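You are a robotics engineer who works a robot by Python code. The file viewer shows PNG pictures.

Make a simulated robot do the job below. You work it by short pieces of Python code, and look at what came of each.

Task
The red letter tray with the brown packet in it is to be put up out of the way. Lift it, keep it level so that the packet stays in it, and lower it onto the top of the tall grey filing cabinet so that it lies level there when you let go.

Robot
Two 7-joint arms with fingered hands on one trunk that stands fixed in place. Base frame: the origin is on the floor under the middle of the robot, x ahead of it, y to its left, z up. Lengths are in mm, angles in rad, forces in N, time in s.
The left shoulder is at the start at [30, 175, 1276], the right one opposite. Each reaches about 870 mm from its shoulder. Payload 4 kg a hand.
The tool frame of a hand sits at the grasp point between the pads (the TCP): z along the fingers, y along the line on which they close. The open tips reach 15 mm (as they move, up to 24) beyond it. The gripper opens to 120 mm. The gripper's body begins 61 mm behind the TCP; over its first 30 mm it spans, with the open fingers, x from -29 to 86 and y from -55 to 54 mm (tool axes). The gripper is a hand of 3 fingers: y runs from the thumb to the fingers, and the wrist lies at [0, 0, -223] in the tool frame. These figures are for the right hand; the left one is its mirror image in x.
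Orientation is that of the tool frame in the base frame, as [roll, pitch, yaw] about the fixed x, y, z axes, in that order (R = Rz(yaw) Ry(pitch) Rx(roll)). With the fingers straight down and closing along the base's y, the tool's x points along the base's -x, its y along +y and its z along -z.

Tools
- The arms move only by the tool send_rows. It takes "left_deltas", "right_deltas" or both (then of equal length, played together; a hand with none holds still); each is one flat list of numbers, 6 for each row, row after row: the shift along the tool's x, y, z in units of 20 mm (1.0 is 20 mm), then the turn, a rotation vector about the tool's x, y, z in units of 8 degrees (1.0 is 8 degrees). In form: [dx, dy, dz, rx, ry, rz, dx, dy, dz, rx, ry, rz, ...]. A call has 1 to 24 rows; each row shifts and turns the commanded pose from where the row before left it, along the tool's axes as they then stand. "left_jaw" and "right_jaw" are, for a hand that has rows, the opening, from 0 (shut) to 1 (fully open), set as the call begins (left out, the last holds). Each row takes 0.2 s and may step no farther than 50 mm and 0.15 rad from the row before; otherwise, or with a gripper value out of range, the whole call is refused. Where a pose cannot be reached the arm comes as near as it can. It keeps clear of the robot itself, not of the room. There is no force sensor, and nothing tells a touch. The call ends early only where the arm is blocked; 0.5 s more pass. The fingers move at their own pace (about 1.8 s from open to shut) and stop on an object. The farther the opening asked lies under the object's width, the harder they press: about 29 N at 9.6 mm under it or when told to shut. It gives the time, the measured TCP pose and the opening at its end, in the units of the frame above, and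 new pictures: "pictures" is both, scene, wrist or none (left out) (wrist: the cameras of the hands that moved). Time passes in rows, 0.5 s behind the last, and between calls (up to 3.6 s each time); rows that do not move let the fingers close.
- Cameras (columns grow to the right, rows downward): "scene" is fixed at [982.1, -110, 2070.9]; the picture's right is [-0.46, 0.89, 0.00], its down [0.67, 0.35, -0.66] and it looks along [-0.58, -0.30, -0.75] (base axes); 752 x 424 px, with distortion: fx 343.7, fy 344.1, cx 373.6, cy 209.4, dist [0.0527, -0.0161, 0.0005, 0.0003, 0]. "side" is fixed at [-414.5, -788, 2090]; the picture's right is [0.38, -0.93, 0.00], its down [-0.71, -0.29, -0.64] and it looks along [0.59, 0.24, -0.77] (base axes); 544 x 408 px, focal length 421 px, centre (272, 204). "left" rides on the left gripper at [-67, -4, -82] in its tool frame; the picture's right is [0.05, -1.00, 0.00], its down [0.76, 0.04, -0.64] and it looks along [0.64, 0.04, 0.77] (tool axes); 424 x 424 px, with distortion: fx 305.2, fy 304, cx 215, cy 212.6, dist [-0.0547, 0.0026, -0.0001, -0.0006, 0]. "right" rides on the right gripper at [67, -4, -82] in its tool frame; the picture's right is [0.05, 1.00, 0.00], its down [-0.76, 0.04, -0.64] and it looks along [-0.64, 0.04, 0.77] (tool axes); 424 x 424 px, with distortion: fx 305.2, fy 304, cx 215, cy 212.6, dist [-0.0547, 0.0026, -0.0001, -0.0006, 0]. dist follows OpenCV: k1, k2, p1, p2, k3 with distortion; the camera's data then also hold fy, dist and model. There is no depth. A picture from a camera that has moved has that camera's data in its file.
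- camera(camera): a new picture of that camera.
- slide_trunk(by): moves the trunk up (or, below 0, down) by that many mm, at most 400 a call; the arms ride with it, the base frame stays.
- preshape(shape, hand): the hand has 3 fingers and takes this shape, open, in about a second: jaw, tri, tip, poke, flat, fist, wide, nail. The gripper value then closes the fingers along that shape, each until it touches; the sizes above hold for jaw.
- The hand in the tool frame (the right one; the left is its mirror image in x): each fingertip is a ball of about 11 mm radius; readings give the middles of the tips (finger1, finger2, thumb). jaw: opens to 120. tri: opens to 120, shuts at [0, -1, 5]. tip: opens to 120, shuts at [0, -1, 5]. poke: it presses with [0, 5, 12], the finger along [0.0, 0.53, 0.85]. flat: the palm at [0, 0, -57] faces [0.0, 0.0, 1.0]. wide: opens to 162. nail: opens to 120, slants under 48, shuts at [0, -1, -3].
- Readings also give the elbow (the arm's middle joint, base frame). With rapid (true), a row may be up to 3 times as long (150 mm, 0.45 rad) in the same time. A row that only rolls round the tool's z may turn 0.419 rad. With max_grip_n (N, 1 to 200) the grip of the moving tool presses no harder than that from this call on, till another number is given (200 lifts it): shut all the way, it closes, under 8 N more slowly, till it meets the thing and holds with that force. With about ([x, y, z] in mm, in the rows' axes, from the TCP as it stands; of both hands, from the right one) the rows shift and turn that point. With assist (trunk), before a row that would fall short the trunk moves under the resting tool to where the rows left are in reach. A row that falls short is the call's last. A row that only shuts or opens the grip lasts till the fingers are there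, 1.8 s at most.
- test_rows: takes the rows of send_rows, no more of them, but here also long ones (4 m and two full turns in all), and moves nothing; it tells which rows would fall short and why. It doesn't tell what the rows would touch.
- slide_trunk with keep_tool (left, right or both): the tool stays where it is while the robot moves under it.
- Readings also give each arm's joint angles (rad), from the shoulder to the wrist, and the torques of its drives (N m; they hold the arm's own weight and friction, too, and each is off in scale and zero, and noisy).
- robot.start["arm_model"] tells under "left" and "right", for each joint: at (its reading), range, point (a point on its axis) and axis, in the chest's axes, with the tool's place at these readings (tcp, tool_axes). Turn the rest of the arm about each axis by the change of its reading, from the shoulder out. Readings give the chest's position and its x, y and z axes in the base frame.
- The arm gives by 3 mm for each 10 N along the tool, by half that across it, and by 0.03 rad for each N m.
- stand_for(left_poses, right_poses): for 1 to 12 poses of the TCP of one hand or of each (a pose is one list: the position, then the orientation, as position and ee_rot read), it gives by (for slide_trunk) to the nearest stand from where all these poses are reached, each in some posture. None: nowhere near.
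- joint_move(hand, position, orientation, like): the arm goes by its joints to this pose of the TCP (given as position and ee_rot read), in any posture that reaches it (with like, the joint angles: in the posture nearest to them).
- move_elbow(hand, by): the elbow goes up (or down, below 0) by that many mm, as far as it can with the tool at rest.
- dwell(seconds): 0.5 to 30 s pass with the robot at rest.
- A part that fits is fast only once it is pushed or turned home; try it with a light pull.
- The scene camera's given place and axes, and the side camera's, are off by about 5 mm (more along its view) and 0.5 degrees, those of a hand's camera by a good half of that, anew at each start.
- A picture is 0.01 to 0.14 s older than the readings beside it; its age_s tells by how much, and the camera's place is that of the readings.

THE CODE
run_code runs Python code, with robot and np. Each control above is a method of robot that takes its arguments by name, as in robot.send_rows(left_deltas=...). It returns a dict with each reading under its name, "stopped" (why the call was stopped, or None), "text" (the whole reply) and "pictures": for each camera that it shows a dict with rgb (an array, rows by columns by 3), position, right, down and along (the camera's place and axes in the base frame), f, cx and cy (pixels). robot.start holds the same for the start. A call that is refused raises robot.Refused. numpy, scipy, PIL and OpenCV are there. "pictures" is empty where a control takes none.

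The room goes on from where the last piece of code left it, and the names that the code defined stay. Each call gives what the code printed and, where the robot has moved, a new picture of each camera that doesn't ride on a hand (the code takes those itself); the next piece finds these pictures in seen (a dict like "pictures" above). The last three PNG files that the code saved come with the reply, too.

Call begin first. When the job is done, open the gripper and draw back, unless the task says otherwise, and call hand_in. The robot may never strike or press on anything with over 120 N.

Request:
begin()

```text
The code runs in /workdir/runs/start0.
time: 0.0
left_position: [376.0, -27.9, 1518.9]
left_ee_rot: [3.14, 0.002, 3.141]
left_opening: 119.8
left_shape: jaw
left_fingertips: [[-14.8, 71.2, 4.8], [15.9, 71.1, 4.8], [-1.1, -72.1, 3.4]]
left_joint angles: [-0.853, 0.534, -0.129, 0.829, -0.213, 2.011, 2.236]
left_joint torques: [-2.99, -10.13, 0.55, -4.88, -0.11, 0.16, -0.07]
left_elbow: [166.2, 126.8, 1577.8]
right_position: [264.6, -361.1, 1509.3]
right_ee_rot: [3.141, 0.0, -3.141]
right_opening: 119.9
right_shape: jaw
right_fingertips: [[16.0, 69.3, 5.4], [-15.2, 70.3, 4.5], [0.4, -71.4, 2.9]]
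right_joint angles: [0.344, -0.201, 0.194, 1.342, -0.328, 1.923, -1.85]
right_joint torques: [-1.21, -5.11, 2.48, -6.75, -0.05, 0.1, -0.05]
right_elbow: [1.4, -274.2, 1597.1]
trunk travel left (down, up): [-338.0, 202.0]
chest position: [0.3, 0.5, 1276.6]
chest axes: [[1.0, 0.0004, -0.0002], [-0.0004, 1.0, 0.0], [0.0002, 0.0, 1.0]]
at 0 s; pictures: scene, side
```

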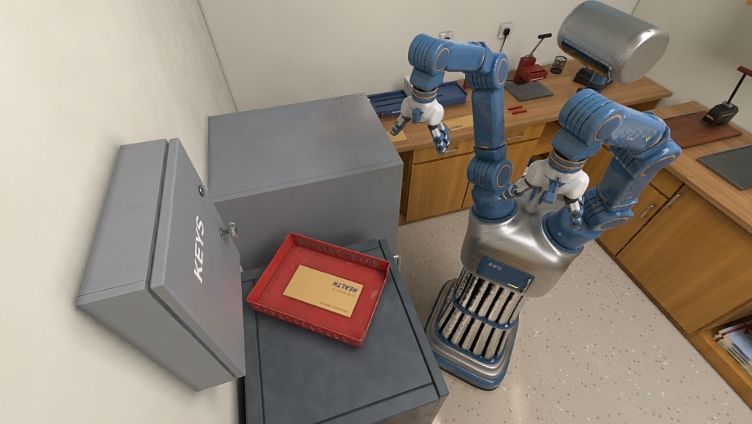

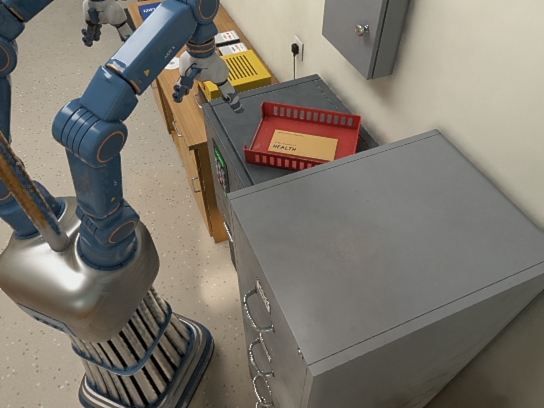

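```python
import cv2, json
from PIL import Image
print(robot.start.keys())
print(robot.start['arm_model'])
pics=robot.start['pictures']
for k,p in pics.items():
    print(k,{a:b for a,b in p.items() if a!='rgb'})
def save(rgb,name,s=2,box=None):
    im=Image.fromarray(rgb)
    if box: im=im.crop(box)
    im=im.resize((int(im.width*s),int(im.height*s)),Image.LANCZOS); im.save(name)
save(pics['scene']['rgb'],'a.png',4,(190,80,470,424))
save(pics['side']['rgb'],'b.png',3,(180,50,544,408))
```

```text
dict_keys(['stopped', 'text', 'time', 'left_position', 'left_ee_rot', 'left_opening', 'left_shape', 'left_fingertips', 'left_joint angles', 'left_joint torques', 'left_elbow', 'right_position', 'right_ee_rot', 'right_opening', 'right_shape', 'right_fingertips', 'right_joint angles', 'right_joint torques', 'right_elbow', 'trunk travel left (down, up)', 'chest position', 'chest axes', 'pictures', 'arm_model'])
{'left': {'at': [-0.85329, 0.53494, -0.12933, 0.82851, -0.21328, 2.00992, 2.23524], 'range': [[-2.25147, 2.25147], [-1.46608, 2.05949], [-2.56563, 2.56563], [0.03491, 2.56563], [-2.86234, 2.86234], [-2.00713, 2.00713], [-3.00197, 3.00197]], 'point': [[29.7, 120.2, -150.1], [29.7, 175.0, 0.2], [63.1, 168.5, 94.0], [164.9, 128.0, 302.8], [227.7, 88.4, 376.6], [376.3, -28.3, 465.7], [376.4, -28.3, 395.7]], 'axis': [[-0.0002, 0.3429, 0.9394], [0.7535, 0.6176, -0.2253], [-0.3349, 0.0657, -0.94], [0.6743, 0.7135, -0.1904], [-0.7114, 0.5585, -0.4265], [0.6171, 0.7869, 0.001], [-0.0018, 0.0001, 1.0]], 'slides': [False, False, False, False, False, False, False], 'tcp': [376.7, -28.3, 243.1], 'tool_axes': [[-1.0, 0.0007, -0.0018], [0.0007, 1.0, -0.0001], [0.0018, -0.0001, -1.0]]}, 'right': {'at': [0.3447, -0.20141, 0.19408, 1.34251, -0.32777, 1.92335, -1.85005], 'range': [[-2.25147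, 2.25147], [-1.46608, 2.05949], [-2.56563, 2.56563], [0.03491, 2.56563], [-2.86234, 2.86234], [-2.00713, 2.00713], [-3.00197, 3.00197]], 'point': [[29.7, -120.1, -150.1], [29.7, -175.0, 0.2], [10.9, -202.2, 94.4], [1.9, -272.9, 319.1], [76.0, -306.2, 385.0], [264.5, -360.2, 457.2], [264.5, -360.2, 387.2]], 'axis': [[0.0002, 0.3429, -0.9394], [0.3378, 0.8841, 0.3228], [-0.1886, -0.2724, 0.9435], [0.1536, 0.9408, 0.3023], [0.9022, -0.2583, 0.3455], [0.2752, 0.9614, 0.0002], [0.0002, 0.0001, -1.0]], 'slides': [False, False, False, False, False, False, False], 'tcp': [264.5, -360.1, 234.6], 'tool_axes': [[-1.0, -0.0004, -0.0002], [-0.0004, 1.0, 0.0001], [0.0002, 0.0001, -1.0]]}}
scene {'position': array([ 982.1, -110. , 2070.9]), 'right': array([-0.4647,  0.8855,  0.    ]), 'down': array([ 0.6681,  0.3506, -0.6563]), 'along': array([-0.5811, -0.3049, -0.7545]), 'f': 343.7, 'cx': 373.6, 'cy': 209.4, 'fy': 344.1, 'dist': array([ 0.0527, -0.0161,  0.0005,  0.0003,  0.    ]), 'model': 'radial', 'age_s': 0.05}
right {'position': array([ 197.6, -364.1, 1591.4]), 'right': array([-5.440e-02,  9.985e-01,  4.000e-04]), 'down': array([0.7646, 0.0414, 0.6432]), 'along': array([ 0.6422,  0.0353, -0.7657]), 'f': 305.2, 'cx': 215.0, 'cy': 212.6, 'fy': 304.0, 'dist': array([-0.0547,  0.0026, -0.0001, -0.0006,  0.    ]), 'model': 'radial', 'age_s': 0.035}
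left {'position': array([ 444.4,  -32.3, 1600.6]), 'right': array([-0.0549, -0.9985, -0.001 ]), 'down': array([-0.7654,  0.0415,  0.6423]), 'along': array([-0.6413,  0.036 , -0.7664]), 'f': 305.2, 'cx': 215.0, 'cy': 212.6, 'fy': 304.0, 'dist': array([-0.0547,  0.0026, -0.0001, -0.0006,  0.    ]), 'model': 'radial', 'age_s': 0.048}
side {'position': array([-414.5, -788. , 2090. ]), 'right': array([ 0.3772, -0.9261,  0.    ]), 'down': array([-0.7129, -0.2904, -0.6383]), 'along': array([ 0.5911,  0.2408, -0.7698]), 'f': 421.2, 'cx': 272.0, 'cy': 204.0, 'age_s': 0.039}
at 0 s; pictures: a.png, b.png
```

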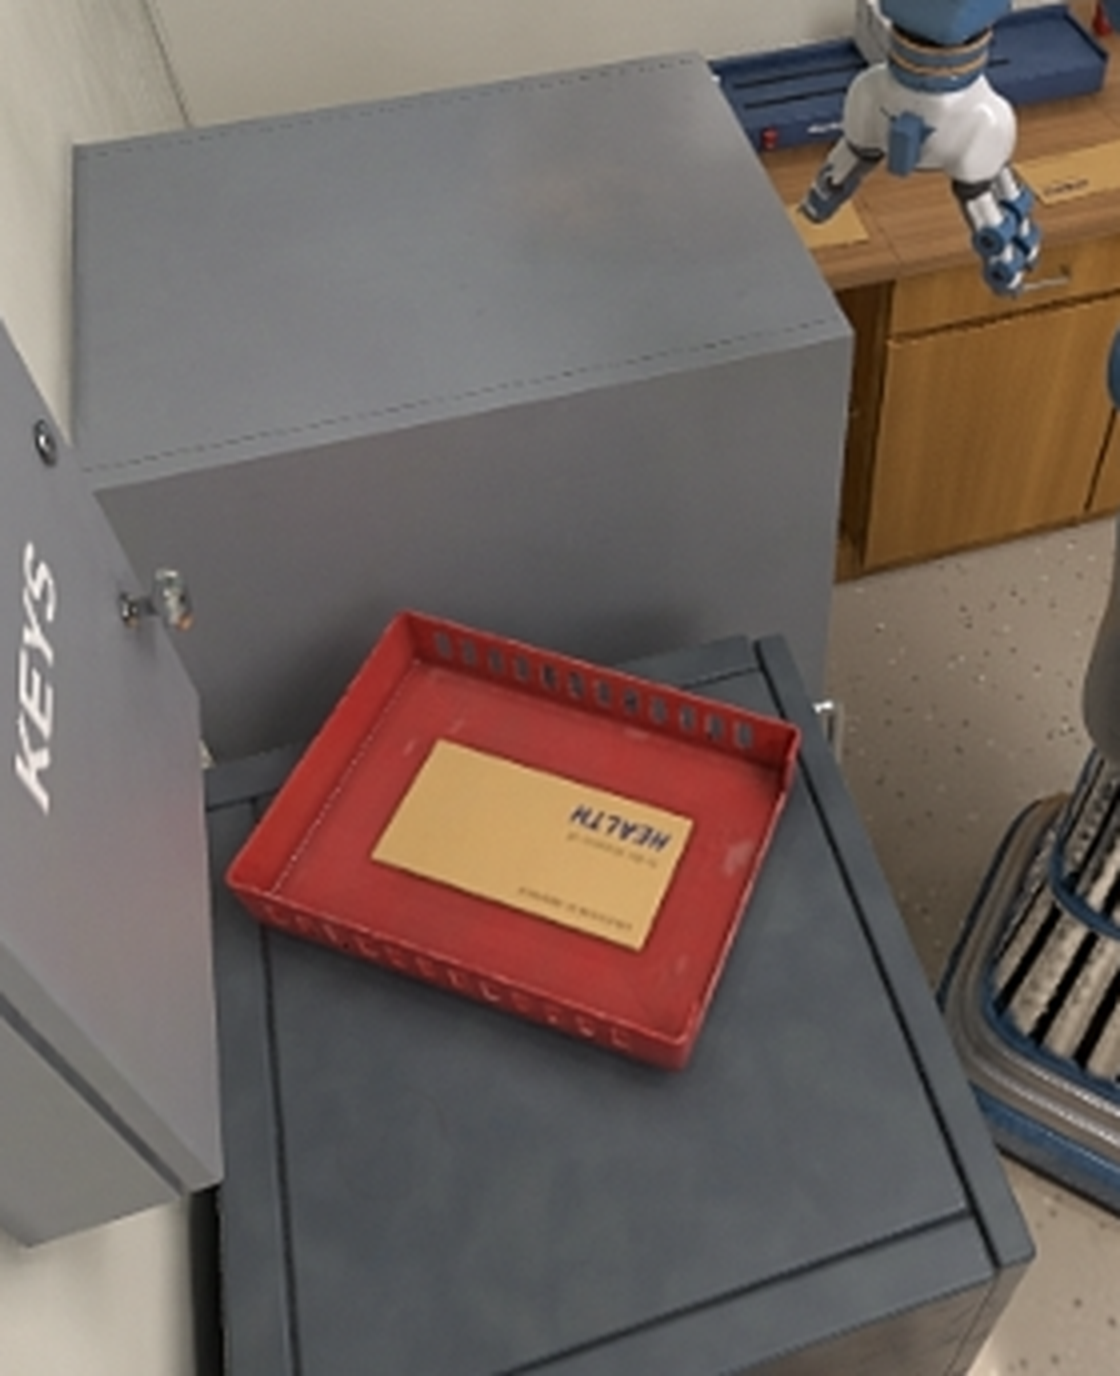

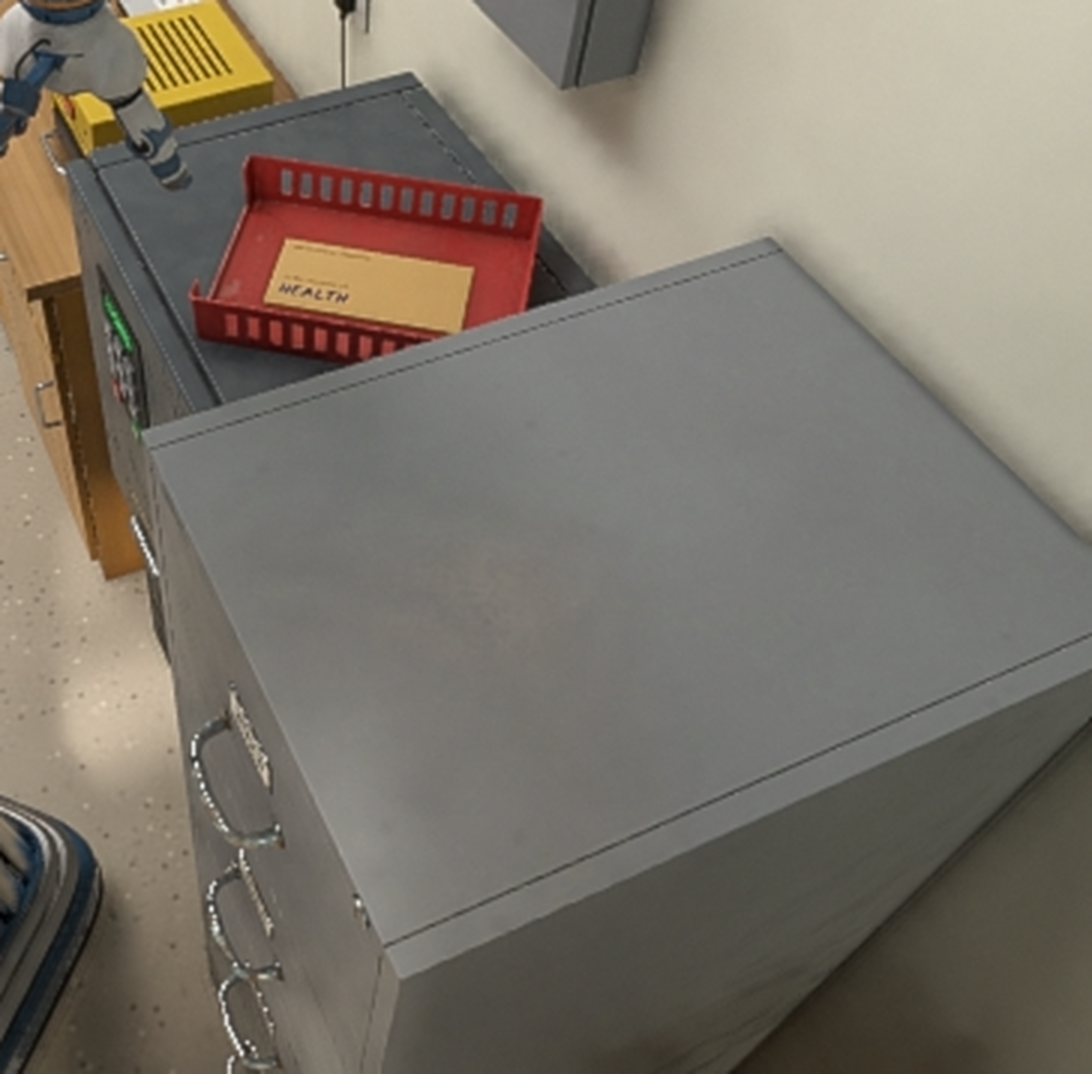

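```python
def ray(p,u,v):
    K=np.array([[p['f'],0,p['cx']],[0,p.get('fy',p['f']),p['cy']],[0,0,1]])
    d=np.array(p.get('dist',np.zeros(5)),float)
    x,y=cv2.undistortPoints(np.array([[[u,v]]],float),K,d)[0,0]
    r=x*np.array(p['right'])+y*np.array(p['down'])+np.array(p['along'])
    return np.array(p['position'],float),r/np.linalg.norm(r)
def proj(p,P):
    P=np.atleast_2d(np.array(P,float))
    R=np.array([p['right'],p['down'],p['along']])
    c=(P-p['position'])@R.T
    K=np.array([[p['f'],0,p['cx']],[0,p.get('fy',p['f']),p['cy']],[0,0,1]])
    d=np.array(p.get('dist',np.zeros(5)),float)
    return cv2.projectPoints(c,np.zeros(3),np.zeros(3),K,d)[0][:,0]
def tri(*rays):
    A=np.zeros((3,3));b=np.zeros(3)
    for o,r in rays:
        M=np.eye(3)-np.outer(r,r);A+=M;b+=M@o
    P=np.linalg.solve(A,b)
    return P.round(1),[round(float(np.linalg.norm(np.cross(P-o,r))),1) for o,r in rays]
def onz(r,z):
    o,d=r; return (o+d*(z-o[2])/d[2]).round(1)
S=lambda u,v: ray(pics['scene'],190+u/4-.5,80+v/4-.5)
D=lambda u,v: ray(pics['side'],180+u/3-.5,50+v/3-.5)
for n,a,b in [('tray back+y',(229,880),(541,197)),('tray front+y',(690,1040),(246,156)),('tray front-y',(798,728),(192,297)),
 ('cab front near',(851,330),(143,432)),('cab front far',(697,51),(402,978)),('safe front +y',(1035,1254),(66,165)),
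 ('pk1',(641,950),(286,238)),('pk2',(372,857),(474,267)),('pk3',(692,820),(264,302)),('keybox bottom front -y',(222,1183),(563,88)),('key',(172,595),(0,0))]:
    print(n,tri(S(*a),D(*b)))
save(pics['right']['rgb'],'a.png',2);save(pics['left']['rgb'],'b.png',2)
```

```text
tray back+y (array([ 754.3, -629.9, 1182.6]), [3.2, 3.2])
tray front+y (array([ 702.5, -291.8, 1180.6]), [1.2, 1.2])
tray front-y (array([ 460.1, -333. , 1180. ]), [1.6, 1.6])
cab front near (array([ 171. , -429.8, 1313.3]), [1.2, 1.2])
cab front far (array([-159. , -760.2, 1305.3]), [4.5, 4.5])
safe front +y (array([ 692.6,  -49.8, 1105.9]), [0.1, 0.1])
pk1 (array([ 645.8, -365.1, 1124.5]), [1.5, 1.5])
pk2 (array([ 677. , -581.3, 1125.6]), [3.2, 3.2])
pk3 (array([ 538. , -382.6, 1122.9]), [1.1, 1.1])
keybox bottom front -y (array([ 922.4, -557. , 1183.2]), [58.4, 58.4])
key (array([ 614.6, -327.5, 1545.6]), [235.0, 235.0])
at 0 s; pictures: a.png, b.png
```

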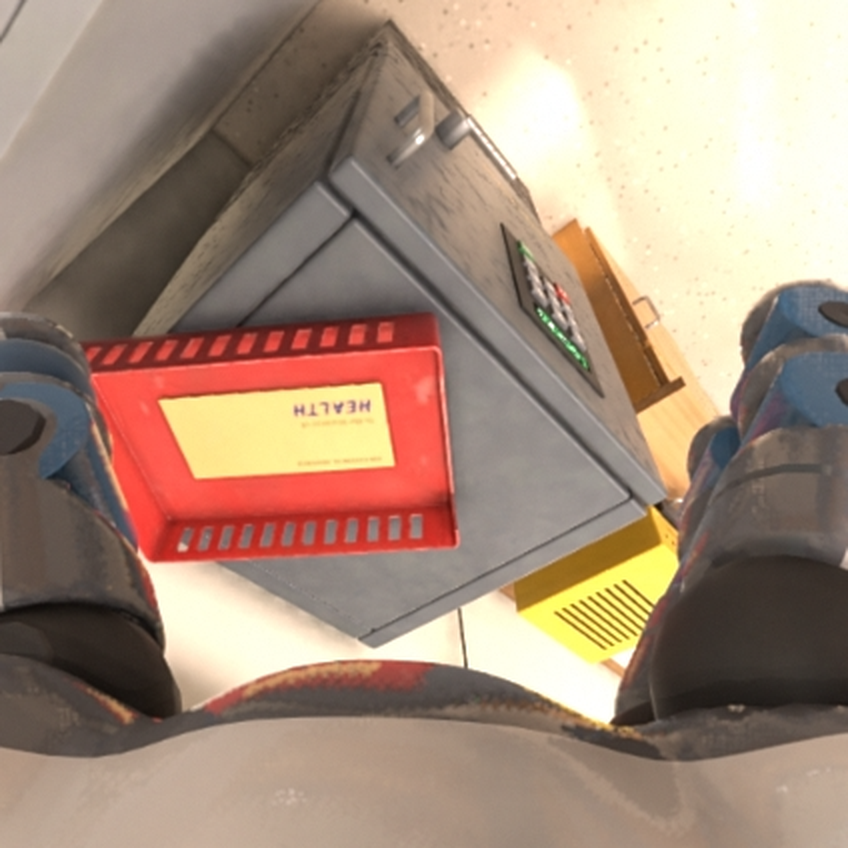

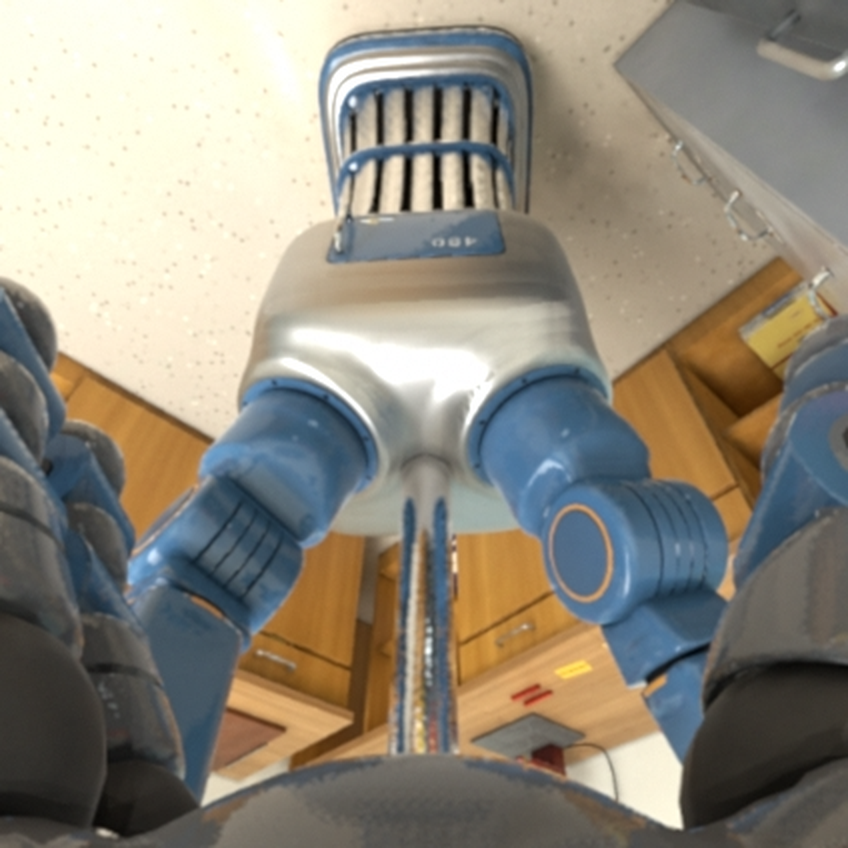

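```python
from scipy.spatial.transform import Rotation as Rot
np.set_printoptions(suppress=True,precision=3,linewidth=160)
last=robot.start
def pose(h,r=None):
    r=r or last
    return np.array(r[h+'_position'],float),Rot.from_euler('xyz',r[h+'_ee_rot']).as_matrix()
def show(r,h='right'):
    print('t',r['time'],'stopped',r['stopped'])
    for k in ['position','ee_rot','opening','fingertips','joint angles','joint torques','elbow']:
        print('  ',k,r.get(h+'_'+k))
    print('   chest',r.get('chest position'))
def mkrows(p0,R0,p1,R1,step=20,astep=0.07,n=None,ease=False):
    rv=Rot.from_matrix(R0.T@R1).as_rotvec()
    if n is None: n=int(max(1,np.ceil(np.linalg.norm(p1-p0)/step),np.ceil(np.linalg.norm(rv)/astep)))
    s=np.linspace(0,1,n+1)
    if ease: s=(1-np.cos(np.pi*s))/2
    return path2rows([(p0+(p1-p0)*t,R0@Rot.from_rotvec(rv*t).as_matrix()) for t in s])
def path2rows(path):
    rows=[]
    for (pa,Ra),(pb,Rb) in zip(path[:-1],path[1:]):
        rows.append(list(Ra.T@(pb-pa)/20)+list(Rot.from_matrix(Ra.T@Rb).as_rotvec()/np.radians(8)))
    return rows
def send(h,rows,jaw=None,**kw):
    global last
    for i in range(0,len(rows),24):
        a={h+'_deltas':[float(x) for r in rows[i:i+24] for x in r]}
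        if jaw is not None:a[h+'_jaw']=jaw
        last=robot.send_rows(**a,**kw)
        if last['stopped']:
            print('STOPPED',last['text']);break
    return last
def goto(h,p1,R1=None,jaw=None,step=20,astep=0.07,n=None,ease=False,**kw):
    p0,R0=pose(h)
    if R1 is None:R1=R0
    return send(h,mkrows(p0,R0,np.array(p1,float),R1,step,astep,n,ease),jaw,**kw)
def cam(c):
    return robot.camera(camera=c)['pictures'][c]
r=send('right',[[0]*6],jaw=0.0)
show(r)
c=cam('right');save(c['rgb'],'a.png',2)
c=cam('scene');save(c['rgb'],'b.png',8,(380,70,470,170))
c=cam('side');save(c['rgb'],'c.png',8,(150,30,260,130))
```

```text
t 4.9 stopped None
   position [264.6, -361.2, 1509.3]
   ee_rot [3.141, 0.0, -3.141]
   opening 0.0
   fingertips [[15.8, 6.1, 6.0], [-15.4, 6.5, 6.1], [-0.5, -4.1, 1.4]]
   joint angles [0.344, -0.201, 0.194, 1.342, -0.328, 1.923, -1.85]
   joint torques [-1.2, -5.04, 2.46, -7.01, -0.07, 0.13, -0.06]
   elbow [1.4, -274.2, 1597.1]
   chest [0.3, 0.4, 1276.6]
at 5 s; pictures: scene, side, a.png, b.png, c.png
```

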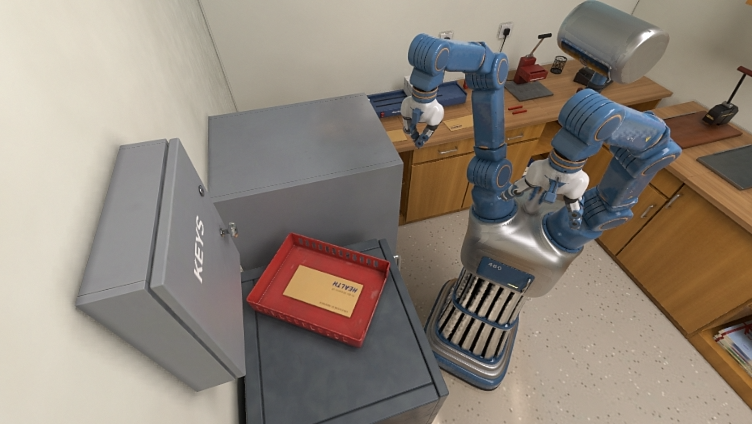

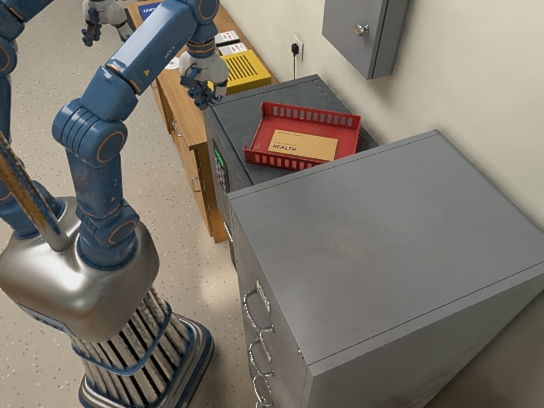

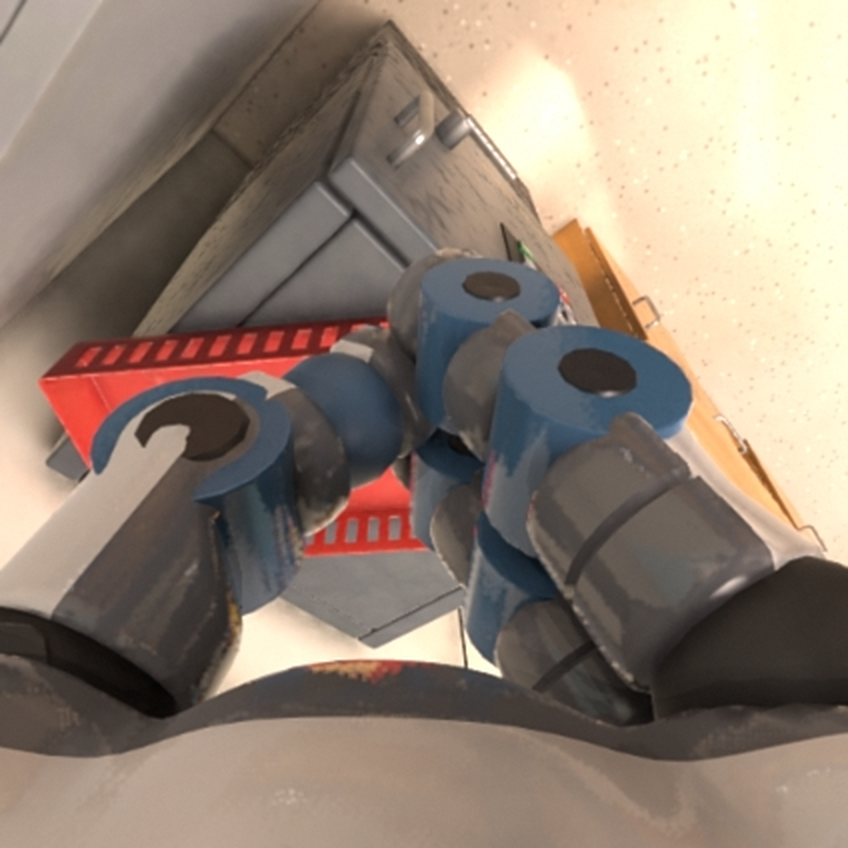

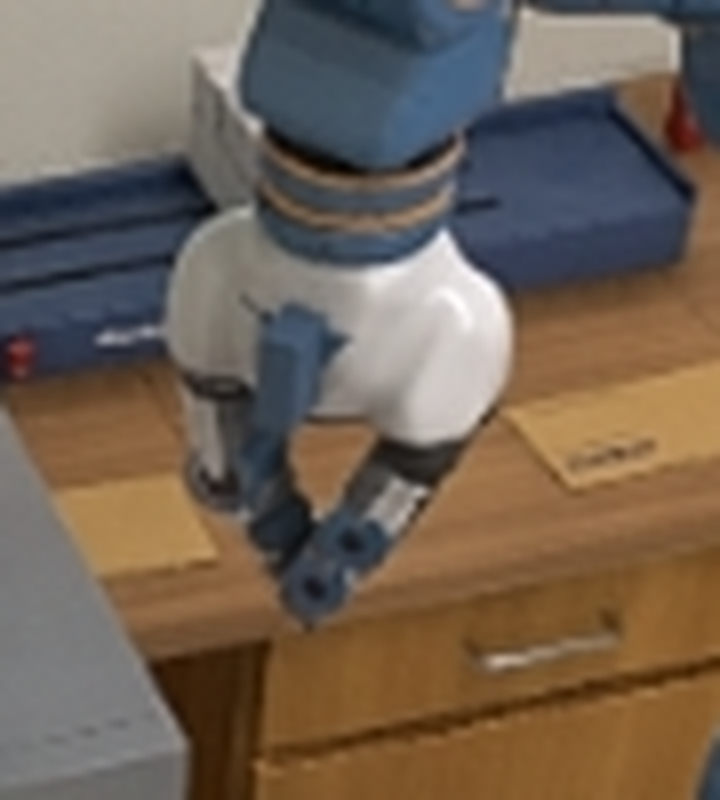

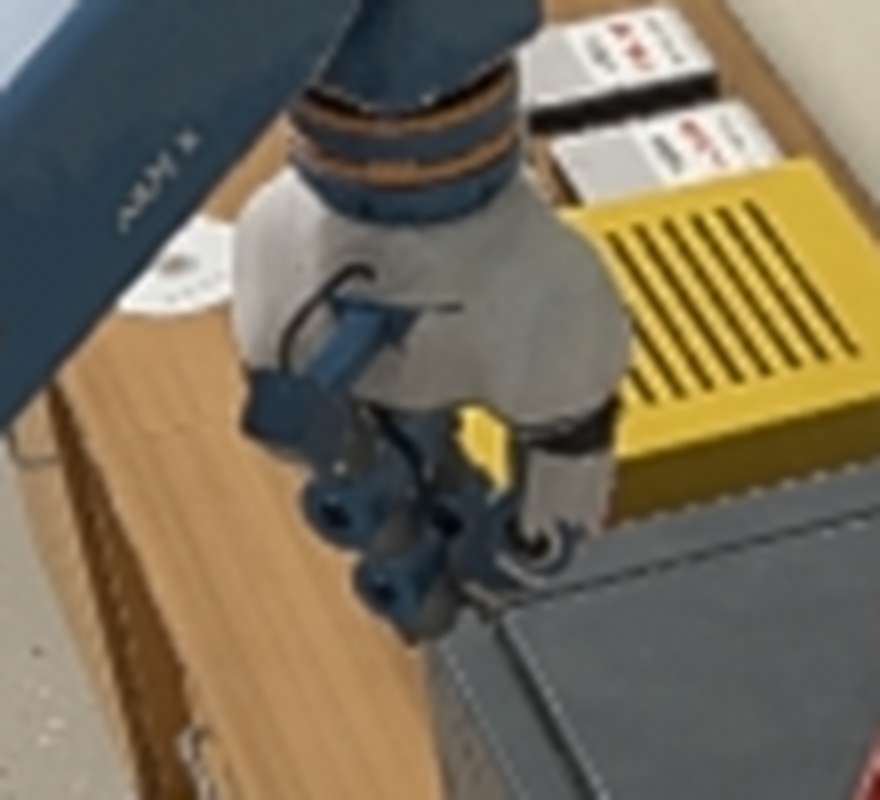

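```python
cr=cam('right');p,R=pose('right')
def totool(c,u,v,x,p,R):
    o,d=ray(c,u,v);o=R.T@(o-p);d=R.T@d
    return (o+d*(x-o[0])/d[0]).round(1)
for n,(u,v),xs in [('f dist joint',(492,287),(24,27,30)),('f mid joint',(597,372),(24,27,30)),('th joint',(193,425),(9,12,15)),
  ('f tip inner',(390,300),(15,)),('f dist inner',(417,370),(15,)),('f mid pad',(443,385),(15,)),('f midj inner',(484,480),(15,)),('f prox pad',(540,560),(15,)),('f prox base',(620,680),(15,)),
  ('th tip',(424,410),(0,)),('th a',(400,450),(0,)),('th b',(345,505),(0,)),('th c',(303,545),(0,)),('th d',(240,630),(0,)),('th e',(200,700),(0,)),('palm',(370,660),(29,20))]:
    print(n,[totool(cr,u/2-.5,v/2-.5,x,p,R) for x in xs])
AM=robot.start['arm_model']
def fk(h,q,chest=np.array([0,0,1276.6]),full=False):
    m=AM[h];T=np.eye(4);pts=[]
    for i in range(7):
        a=np.array(m['axis'][i]);a=a/np.linalg.norm(a);pt=np.array(m['point'][i])
        pts.append(T[:3,:3]@pt+T[:3,3]+chest)
        Ri=Rot.from_rotvec(a*(q[i]-m['at'][i])).as_matrix()
        Ti=np.eye(4);Ti[:3,:3]=Ri;Ti[:3,3]=pt-Ri@pt
        T=T@Ti
    P=T[:3,:3]@np.array(m['tcp'])+T[:3,3]+chest
    Rr=T[:3,:3]@np.array(m['tool_axes']).T
    return (P,Rr,np.array(pts)) if full else (P,Rr)
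print(fk('right',last['right_joint angles'],full=True))
# key box
for n,a,b in [('key',(231,229),(361,29)),]:
    print(n,tri(ray(pics['scene'],*a),ray(pics['side'],*b)))
print(tri(ray(pics['scene'],*(212,202)),D(563,88)))
save(pics['side']['rgb'],'a.png',6,(300,0,430,100))
save(pics['scene']['rgb'],'b.png',4,(60,120,270,410))
```

```text
f dist joint [array([24. ,  8.8,  3.3]), array([27. ,  8. , -2.7]), array([30. ,  7.2, -8.6])]
f mid joint [array([ 24. ,  20.5, -18.6]), array([ 27. ,  18.9, -23. ]), array([ 30. ,  17.2, -27.5])]
th joint [array([  9. , -34.3, -14.8]), array([ 12. , -32.7, -18.2]), array([ 15. , -31.1, -21.7])]
f tip inner [array([15. , -7.3, 14.2])]
f dist inner [array([15. , -2.2, -7. ])]
f mid pad [array([ 15. ,   1.6, -10.5])]
f midj inner [array([ 15. ,   6.3, -29.7])]
f prox pad [array([ 15. ,  11.6, -41.6])]
f prox base [array([ 15. ,  17.2, -55. ])]
th tip [array([ 0. , -0.5,  2.3])]
th a [array([ 0. , -4.4, -8.5])]
th b [array([  0., -12., -21.])]
th c [array([  0. , -16.9, -28.7])]
th d [array([  0. , -22.5, -42.1])]
th e [array([  0. , -24.9, -51. ])]
palm [array([ 29. ,  -4.9, -61.3]), array([ 20. ,  -5.4, -56.3])]
(array([ 264.755, -360.083, 1511.271]), array([[-1.   , -0.001,  0.001],
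       [-0.001,  1.   , -0.   ],
       [-0.001, -0.   , -1.   ]]), array([[  29.7  , -120.1  , 1126.5  ],
       [  29.7  , -175.   , 1276.8  ],
       [  10.933, -202.228, 1370.999],
       [   2.016, -272.969, 1595.689],
       [  76.113, -306.232, 1661.611],
       [ 264.619, -360.132, 1733.871],
       [ 264.661, -360.148, 1663.871]]))
key (array([ 725.4, -589.2, 1492.5]), [3.9, 3.9])
(array([ 647.1, -682.1, 1431. ]), [43.5, 43.5])
at 5 s; pictures: a.png, b.png
```

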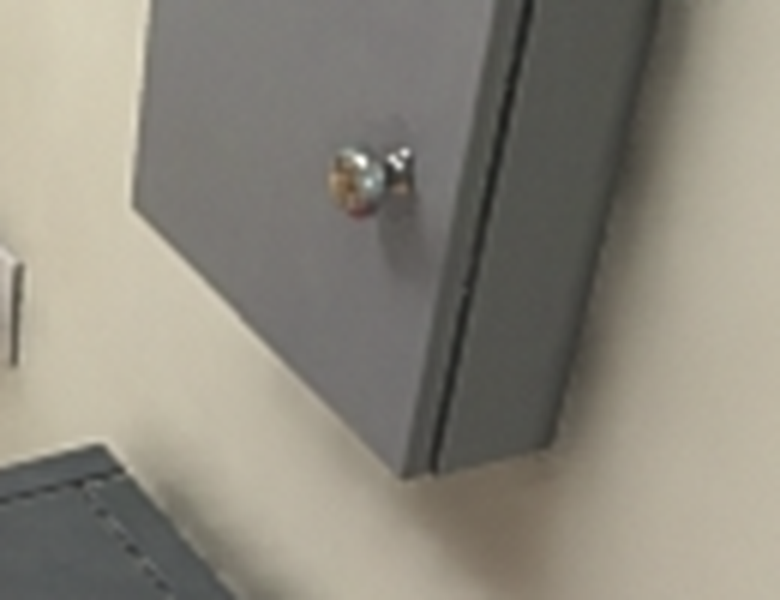

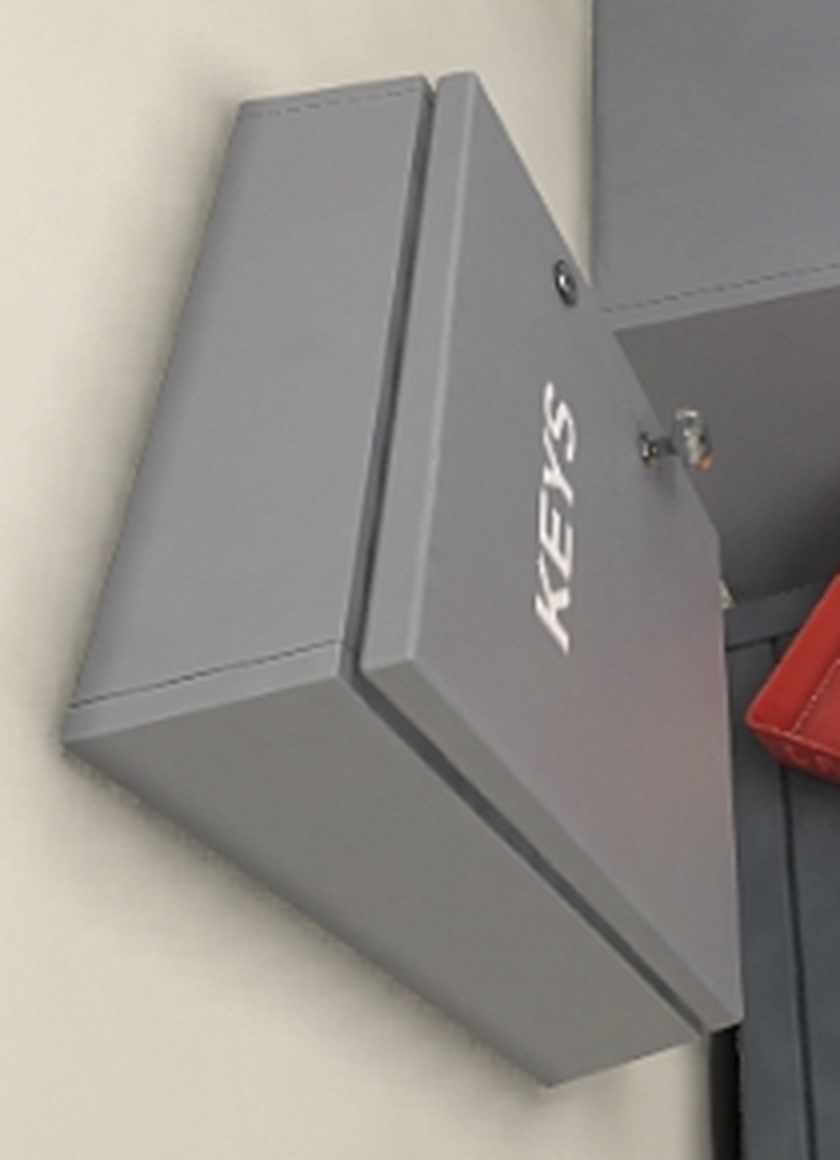

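```python
print(tri(ray(pics['scene'],239.5,253.2),ray(pics['side'],367,79.2)),tri(ray(pics['scene'],245,375),ray(pics['side'],322,34)))
def ab(P): P=np.array(P);return np.round([(P[0]+P[1])*.7071,(P[0]-P[1])*.7071,P[2]],0)
def Rgrip(yaw_deg,tilt_deg,pitch_deg=0):
    # yaw: heading of the inward normal n ; tilt: wrist leans outward
    n=np.array([np.cos(np.radians(yaw_deg)),np.sin(np.radians(yaw_deg)),0]);up=np.array([0,0,1.])
    t=np.radians(tilt_deg)
    y=n*np.cos(t)+up*np.sin(t);z=-up*np.cos(t)+n*np.sin(t);x=np.cross(y,z)
    return Rot.from_rotvec(n*np.radians(pitch_deg)).as_matrix()@np.array([x,y,z]).T
p0,R0=pose('right')
R1=Rgrip(8.7,18);p1=np.array([480,-440,1370.])
rows=mkrows(p0,R0,p1,R1,step=20,astep=0.08)
print(len(rows))
t=robot.test_rows(right_deltas=[x for r in rows for x in r]);print(t['text'])
```

```text
(array([ 710.5, -634.4, 1350.6]), [4.7, 4.7]) (array([ 919.2, -427.5, 1349.1]), [2.4, 2.4])
19
every row is in reach
right fingertips at the last pose, as now bent (base frame): [[485.0, -422.0, 1367.0], [490.0, -454.0, 1367.0], [477.0, -440.0, 1369.0]]
at 5 s; pictures: scene, side
```

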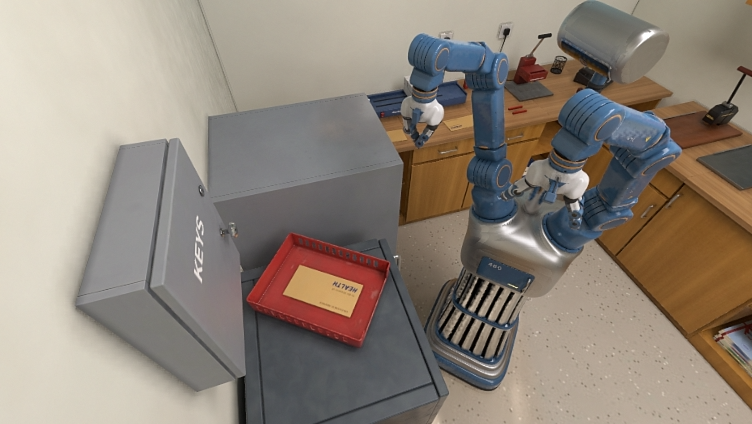

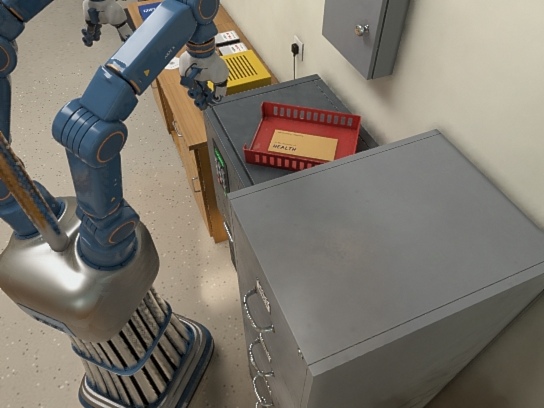

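```python
r=send('right',rows,jaw=1.0);show(r)
c1=cam('right');save(c1['rgb'],'a.png',3)
```

```text
t 9.2 stopped None
   position [480.9, -439.2, 1369.6]
   ee_rot [2.827, 0.002, 1.722]
   opening 119.1
   fingertips [[15.2, 69.9, 5.3], [-15.4, 69.4, 5.0], [0.2, -71.5, 2.9]]
   joint angles [0.426, 0.227, 0.058, 1.25, -0.173, 1.267, -0.56]
   joint torques [-2.81, -12.1, 2.83, -7.83, 0.22, -0.28, -0.1]
   elbow [131.4, -323.8, 1559.6]
   chest [0.3, 0.6, 1276.6]
at 9 s; pictures: scene, side, a.png
```

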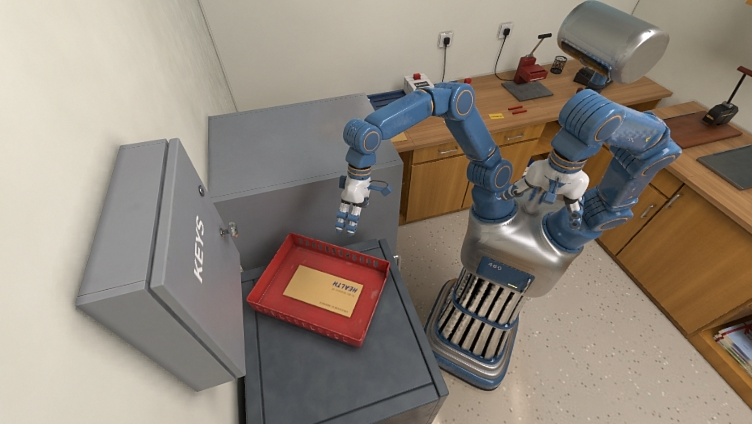

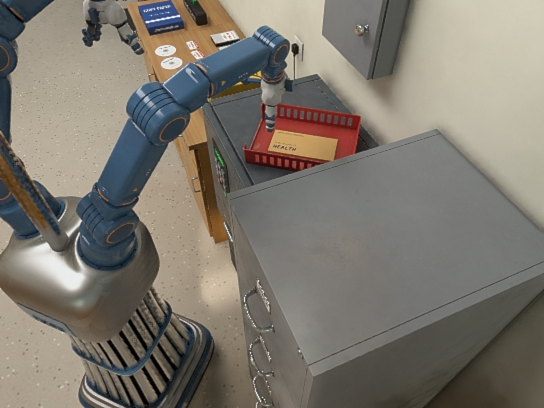

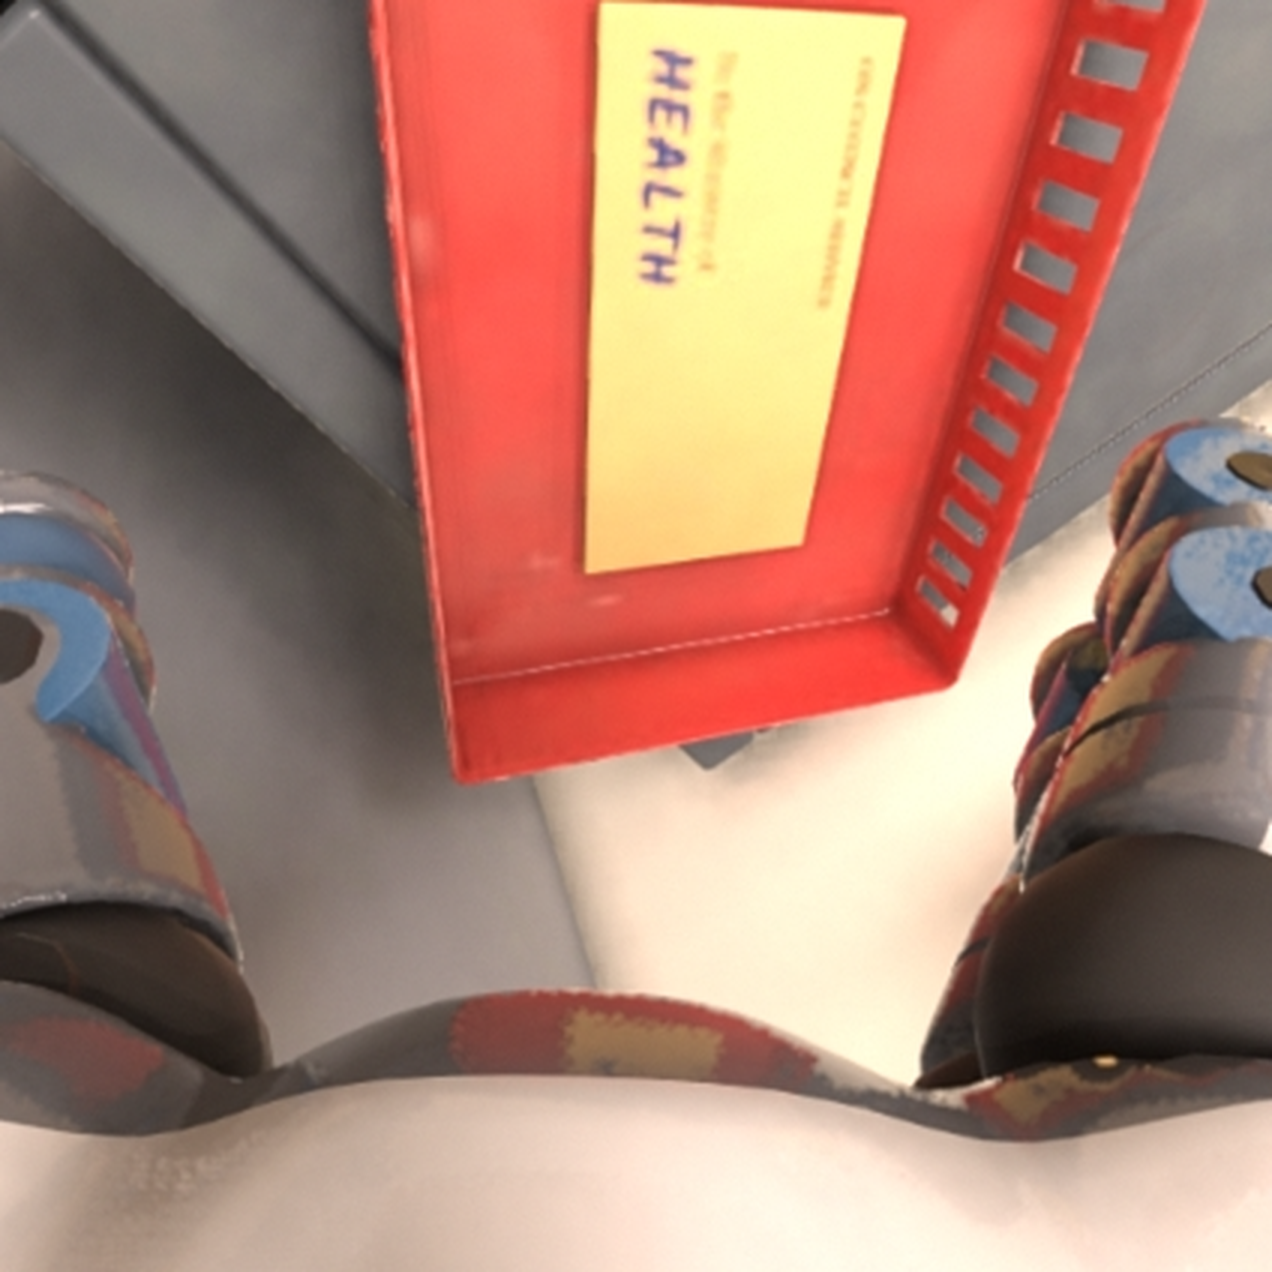

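```python
W=lambda c,u,v,s=3: ray(c,u/s-.5,v/s-.5)
print('back near rim',tri(W(c1,458,783),S(405,613)))
print('back far rim',tri(W(c1,957,685),S(229,880),D(541,197)))
print('back far floor',tri(W(c1,890,610),S(273,890)))
print('back near floor',tri(W(c1,453,683),S(418,660)))
print('pk',tri(W(c1,903,16),S(641,950),D(286,238)),tri(W(c1,803,543),S(372,857),D(474,267)),tri(W(c1,601,2),S(692,820),D(264,302)),tri(W(c1,586,573),S(441,740)))
for uv in [(370,0),(392,250),(420,500),(456,780)]: print(onz(W(c1,*uv),1181))
z=np.array([0.1,-1,-0.1]);z/=np.linalg.norm(z);x=np.array([0,0,-1.]);x-=z*(x@z);x/=np.linalg.norm(x)
RL=np.array([x,np.cross(z,x),z]).T
pL=np.array([440,-100,1240.])
p0,R0=pose('left')
rowsL=mkrows(p0,R0,pL,RL,n=24)
print(robot.test_rows(left_deltas=[x for r in rowsL for x in r])['text'])
```

```text
back near rim (array([ 507. , -663.9, 1182.4]), [4.3, 4.3])
back far rim (array([ 752.8, -631.3, 1182.6]), [2.8, 4.1, 3.0])
back far floor (array([ 732.8, -620.5, 1136.1]), [0.3, 0.3])
back near floor (array([ 512.9, -658.8, 1125.9]), [3.4, 3.4])
pk (array([ 644.3, -367.8, 1123.3]), [4.9, 3.6, 2.7]) (array([ 675.3, -582.9, 1126. ]), [3.3, 4.5, 2.8]) (array([ 537.2, -384.7, 1122.9]), [3.7, 2.9, 1.3]) (array([ 567.4, -597.4, 1124.8]), [4.1, 4.1])
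[ 463.6 -395.3 1181. ]
[ 471.4 -453.3 1181. ]
[ 483.4 -532.4 1181. ]
[ 505.2 -669.3 1181. ]
every row is in reach
left fingertips at the last pose, as now bent (base frame): [[512.0, -101.0, 1255.0], [512.0, -98.0, 1225.0], [369.0, -111.0, 1240.0]]
at 9 s; pictures: scene, side
```

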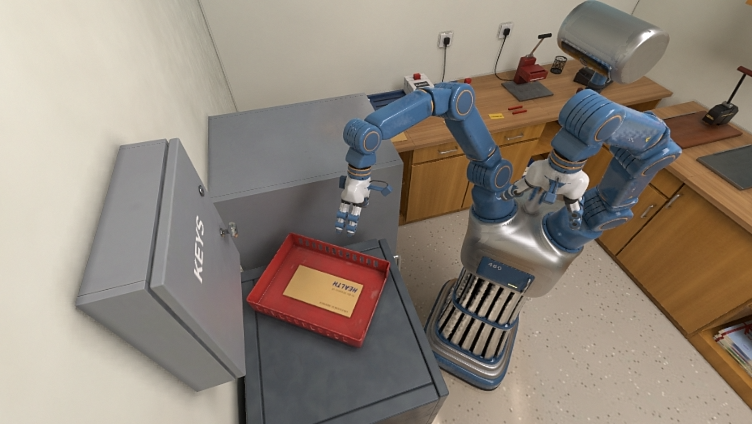

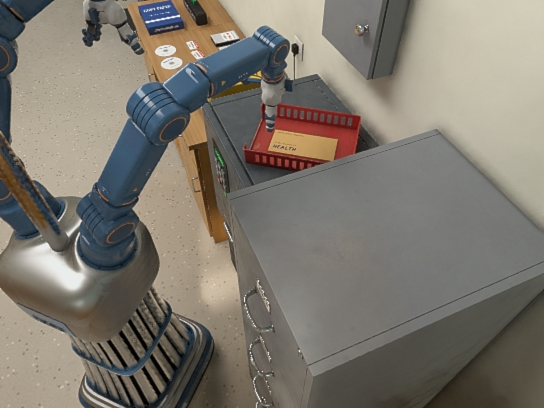

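```python
r=send('left',rowsL);show(r,'left')
l1=cam('left');save(l1['rgb'],'a.png',3)
```

```text
t 14.7 stopped None
   position [439.2, -101.4, 1241.2]
   ee_rot [3.114, 1.474, 1.639]
   opening 119.8
   fingertips [[-14.8, 71.2, 4.8], [15.9, 71.1, 4.8], [-1.1, -72.1, 3.4]]
   joint angles [0.044, 0.686, 0.199, 2.063, 1.534, 0.96, -1.161]
   joint torques [-4.07, -13.24, 4.46, -2.91, 0.37, 1.16, -0.02]
   elbow [268.6, 258.5, 1494.6]
   chest [0.1, 0.4, 1276.6]
at 15 s; pictures: scene, side, a.png
```

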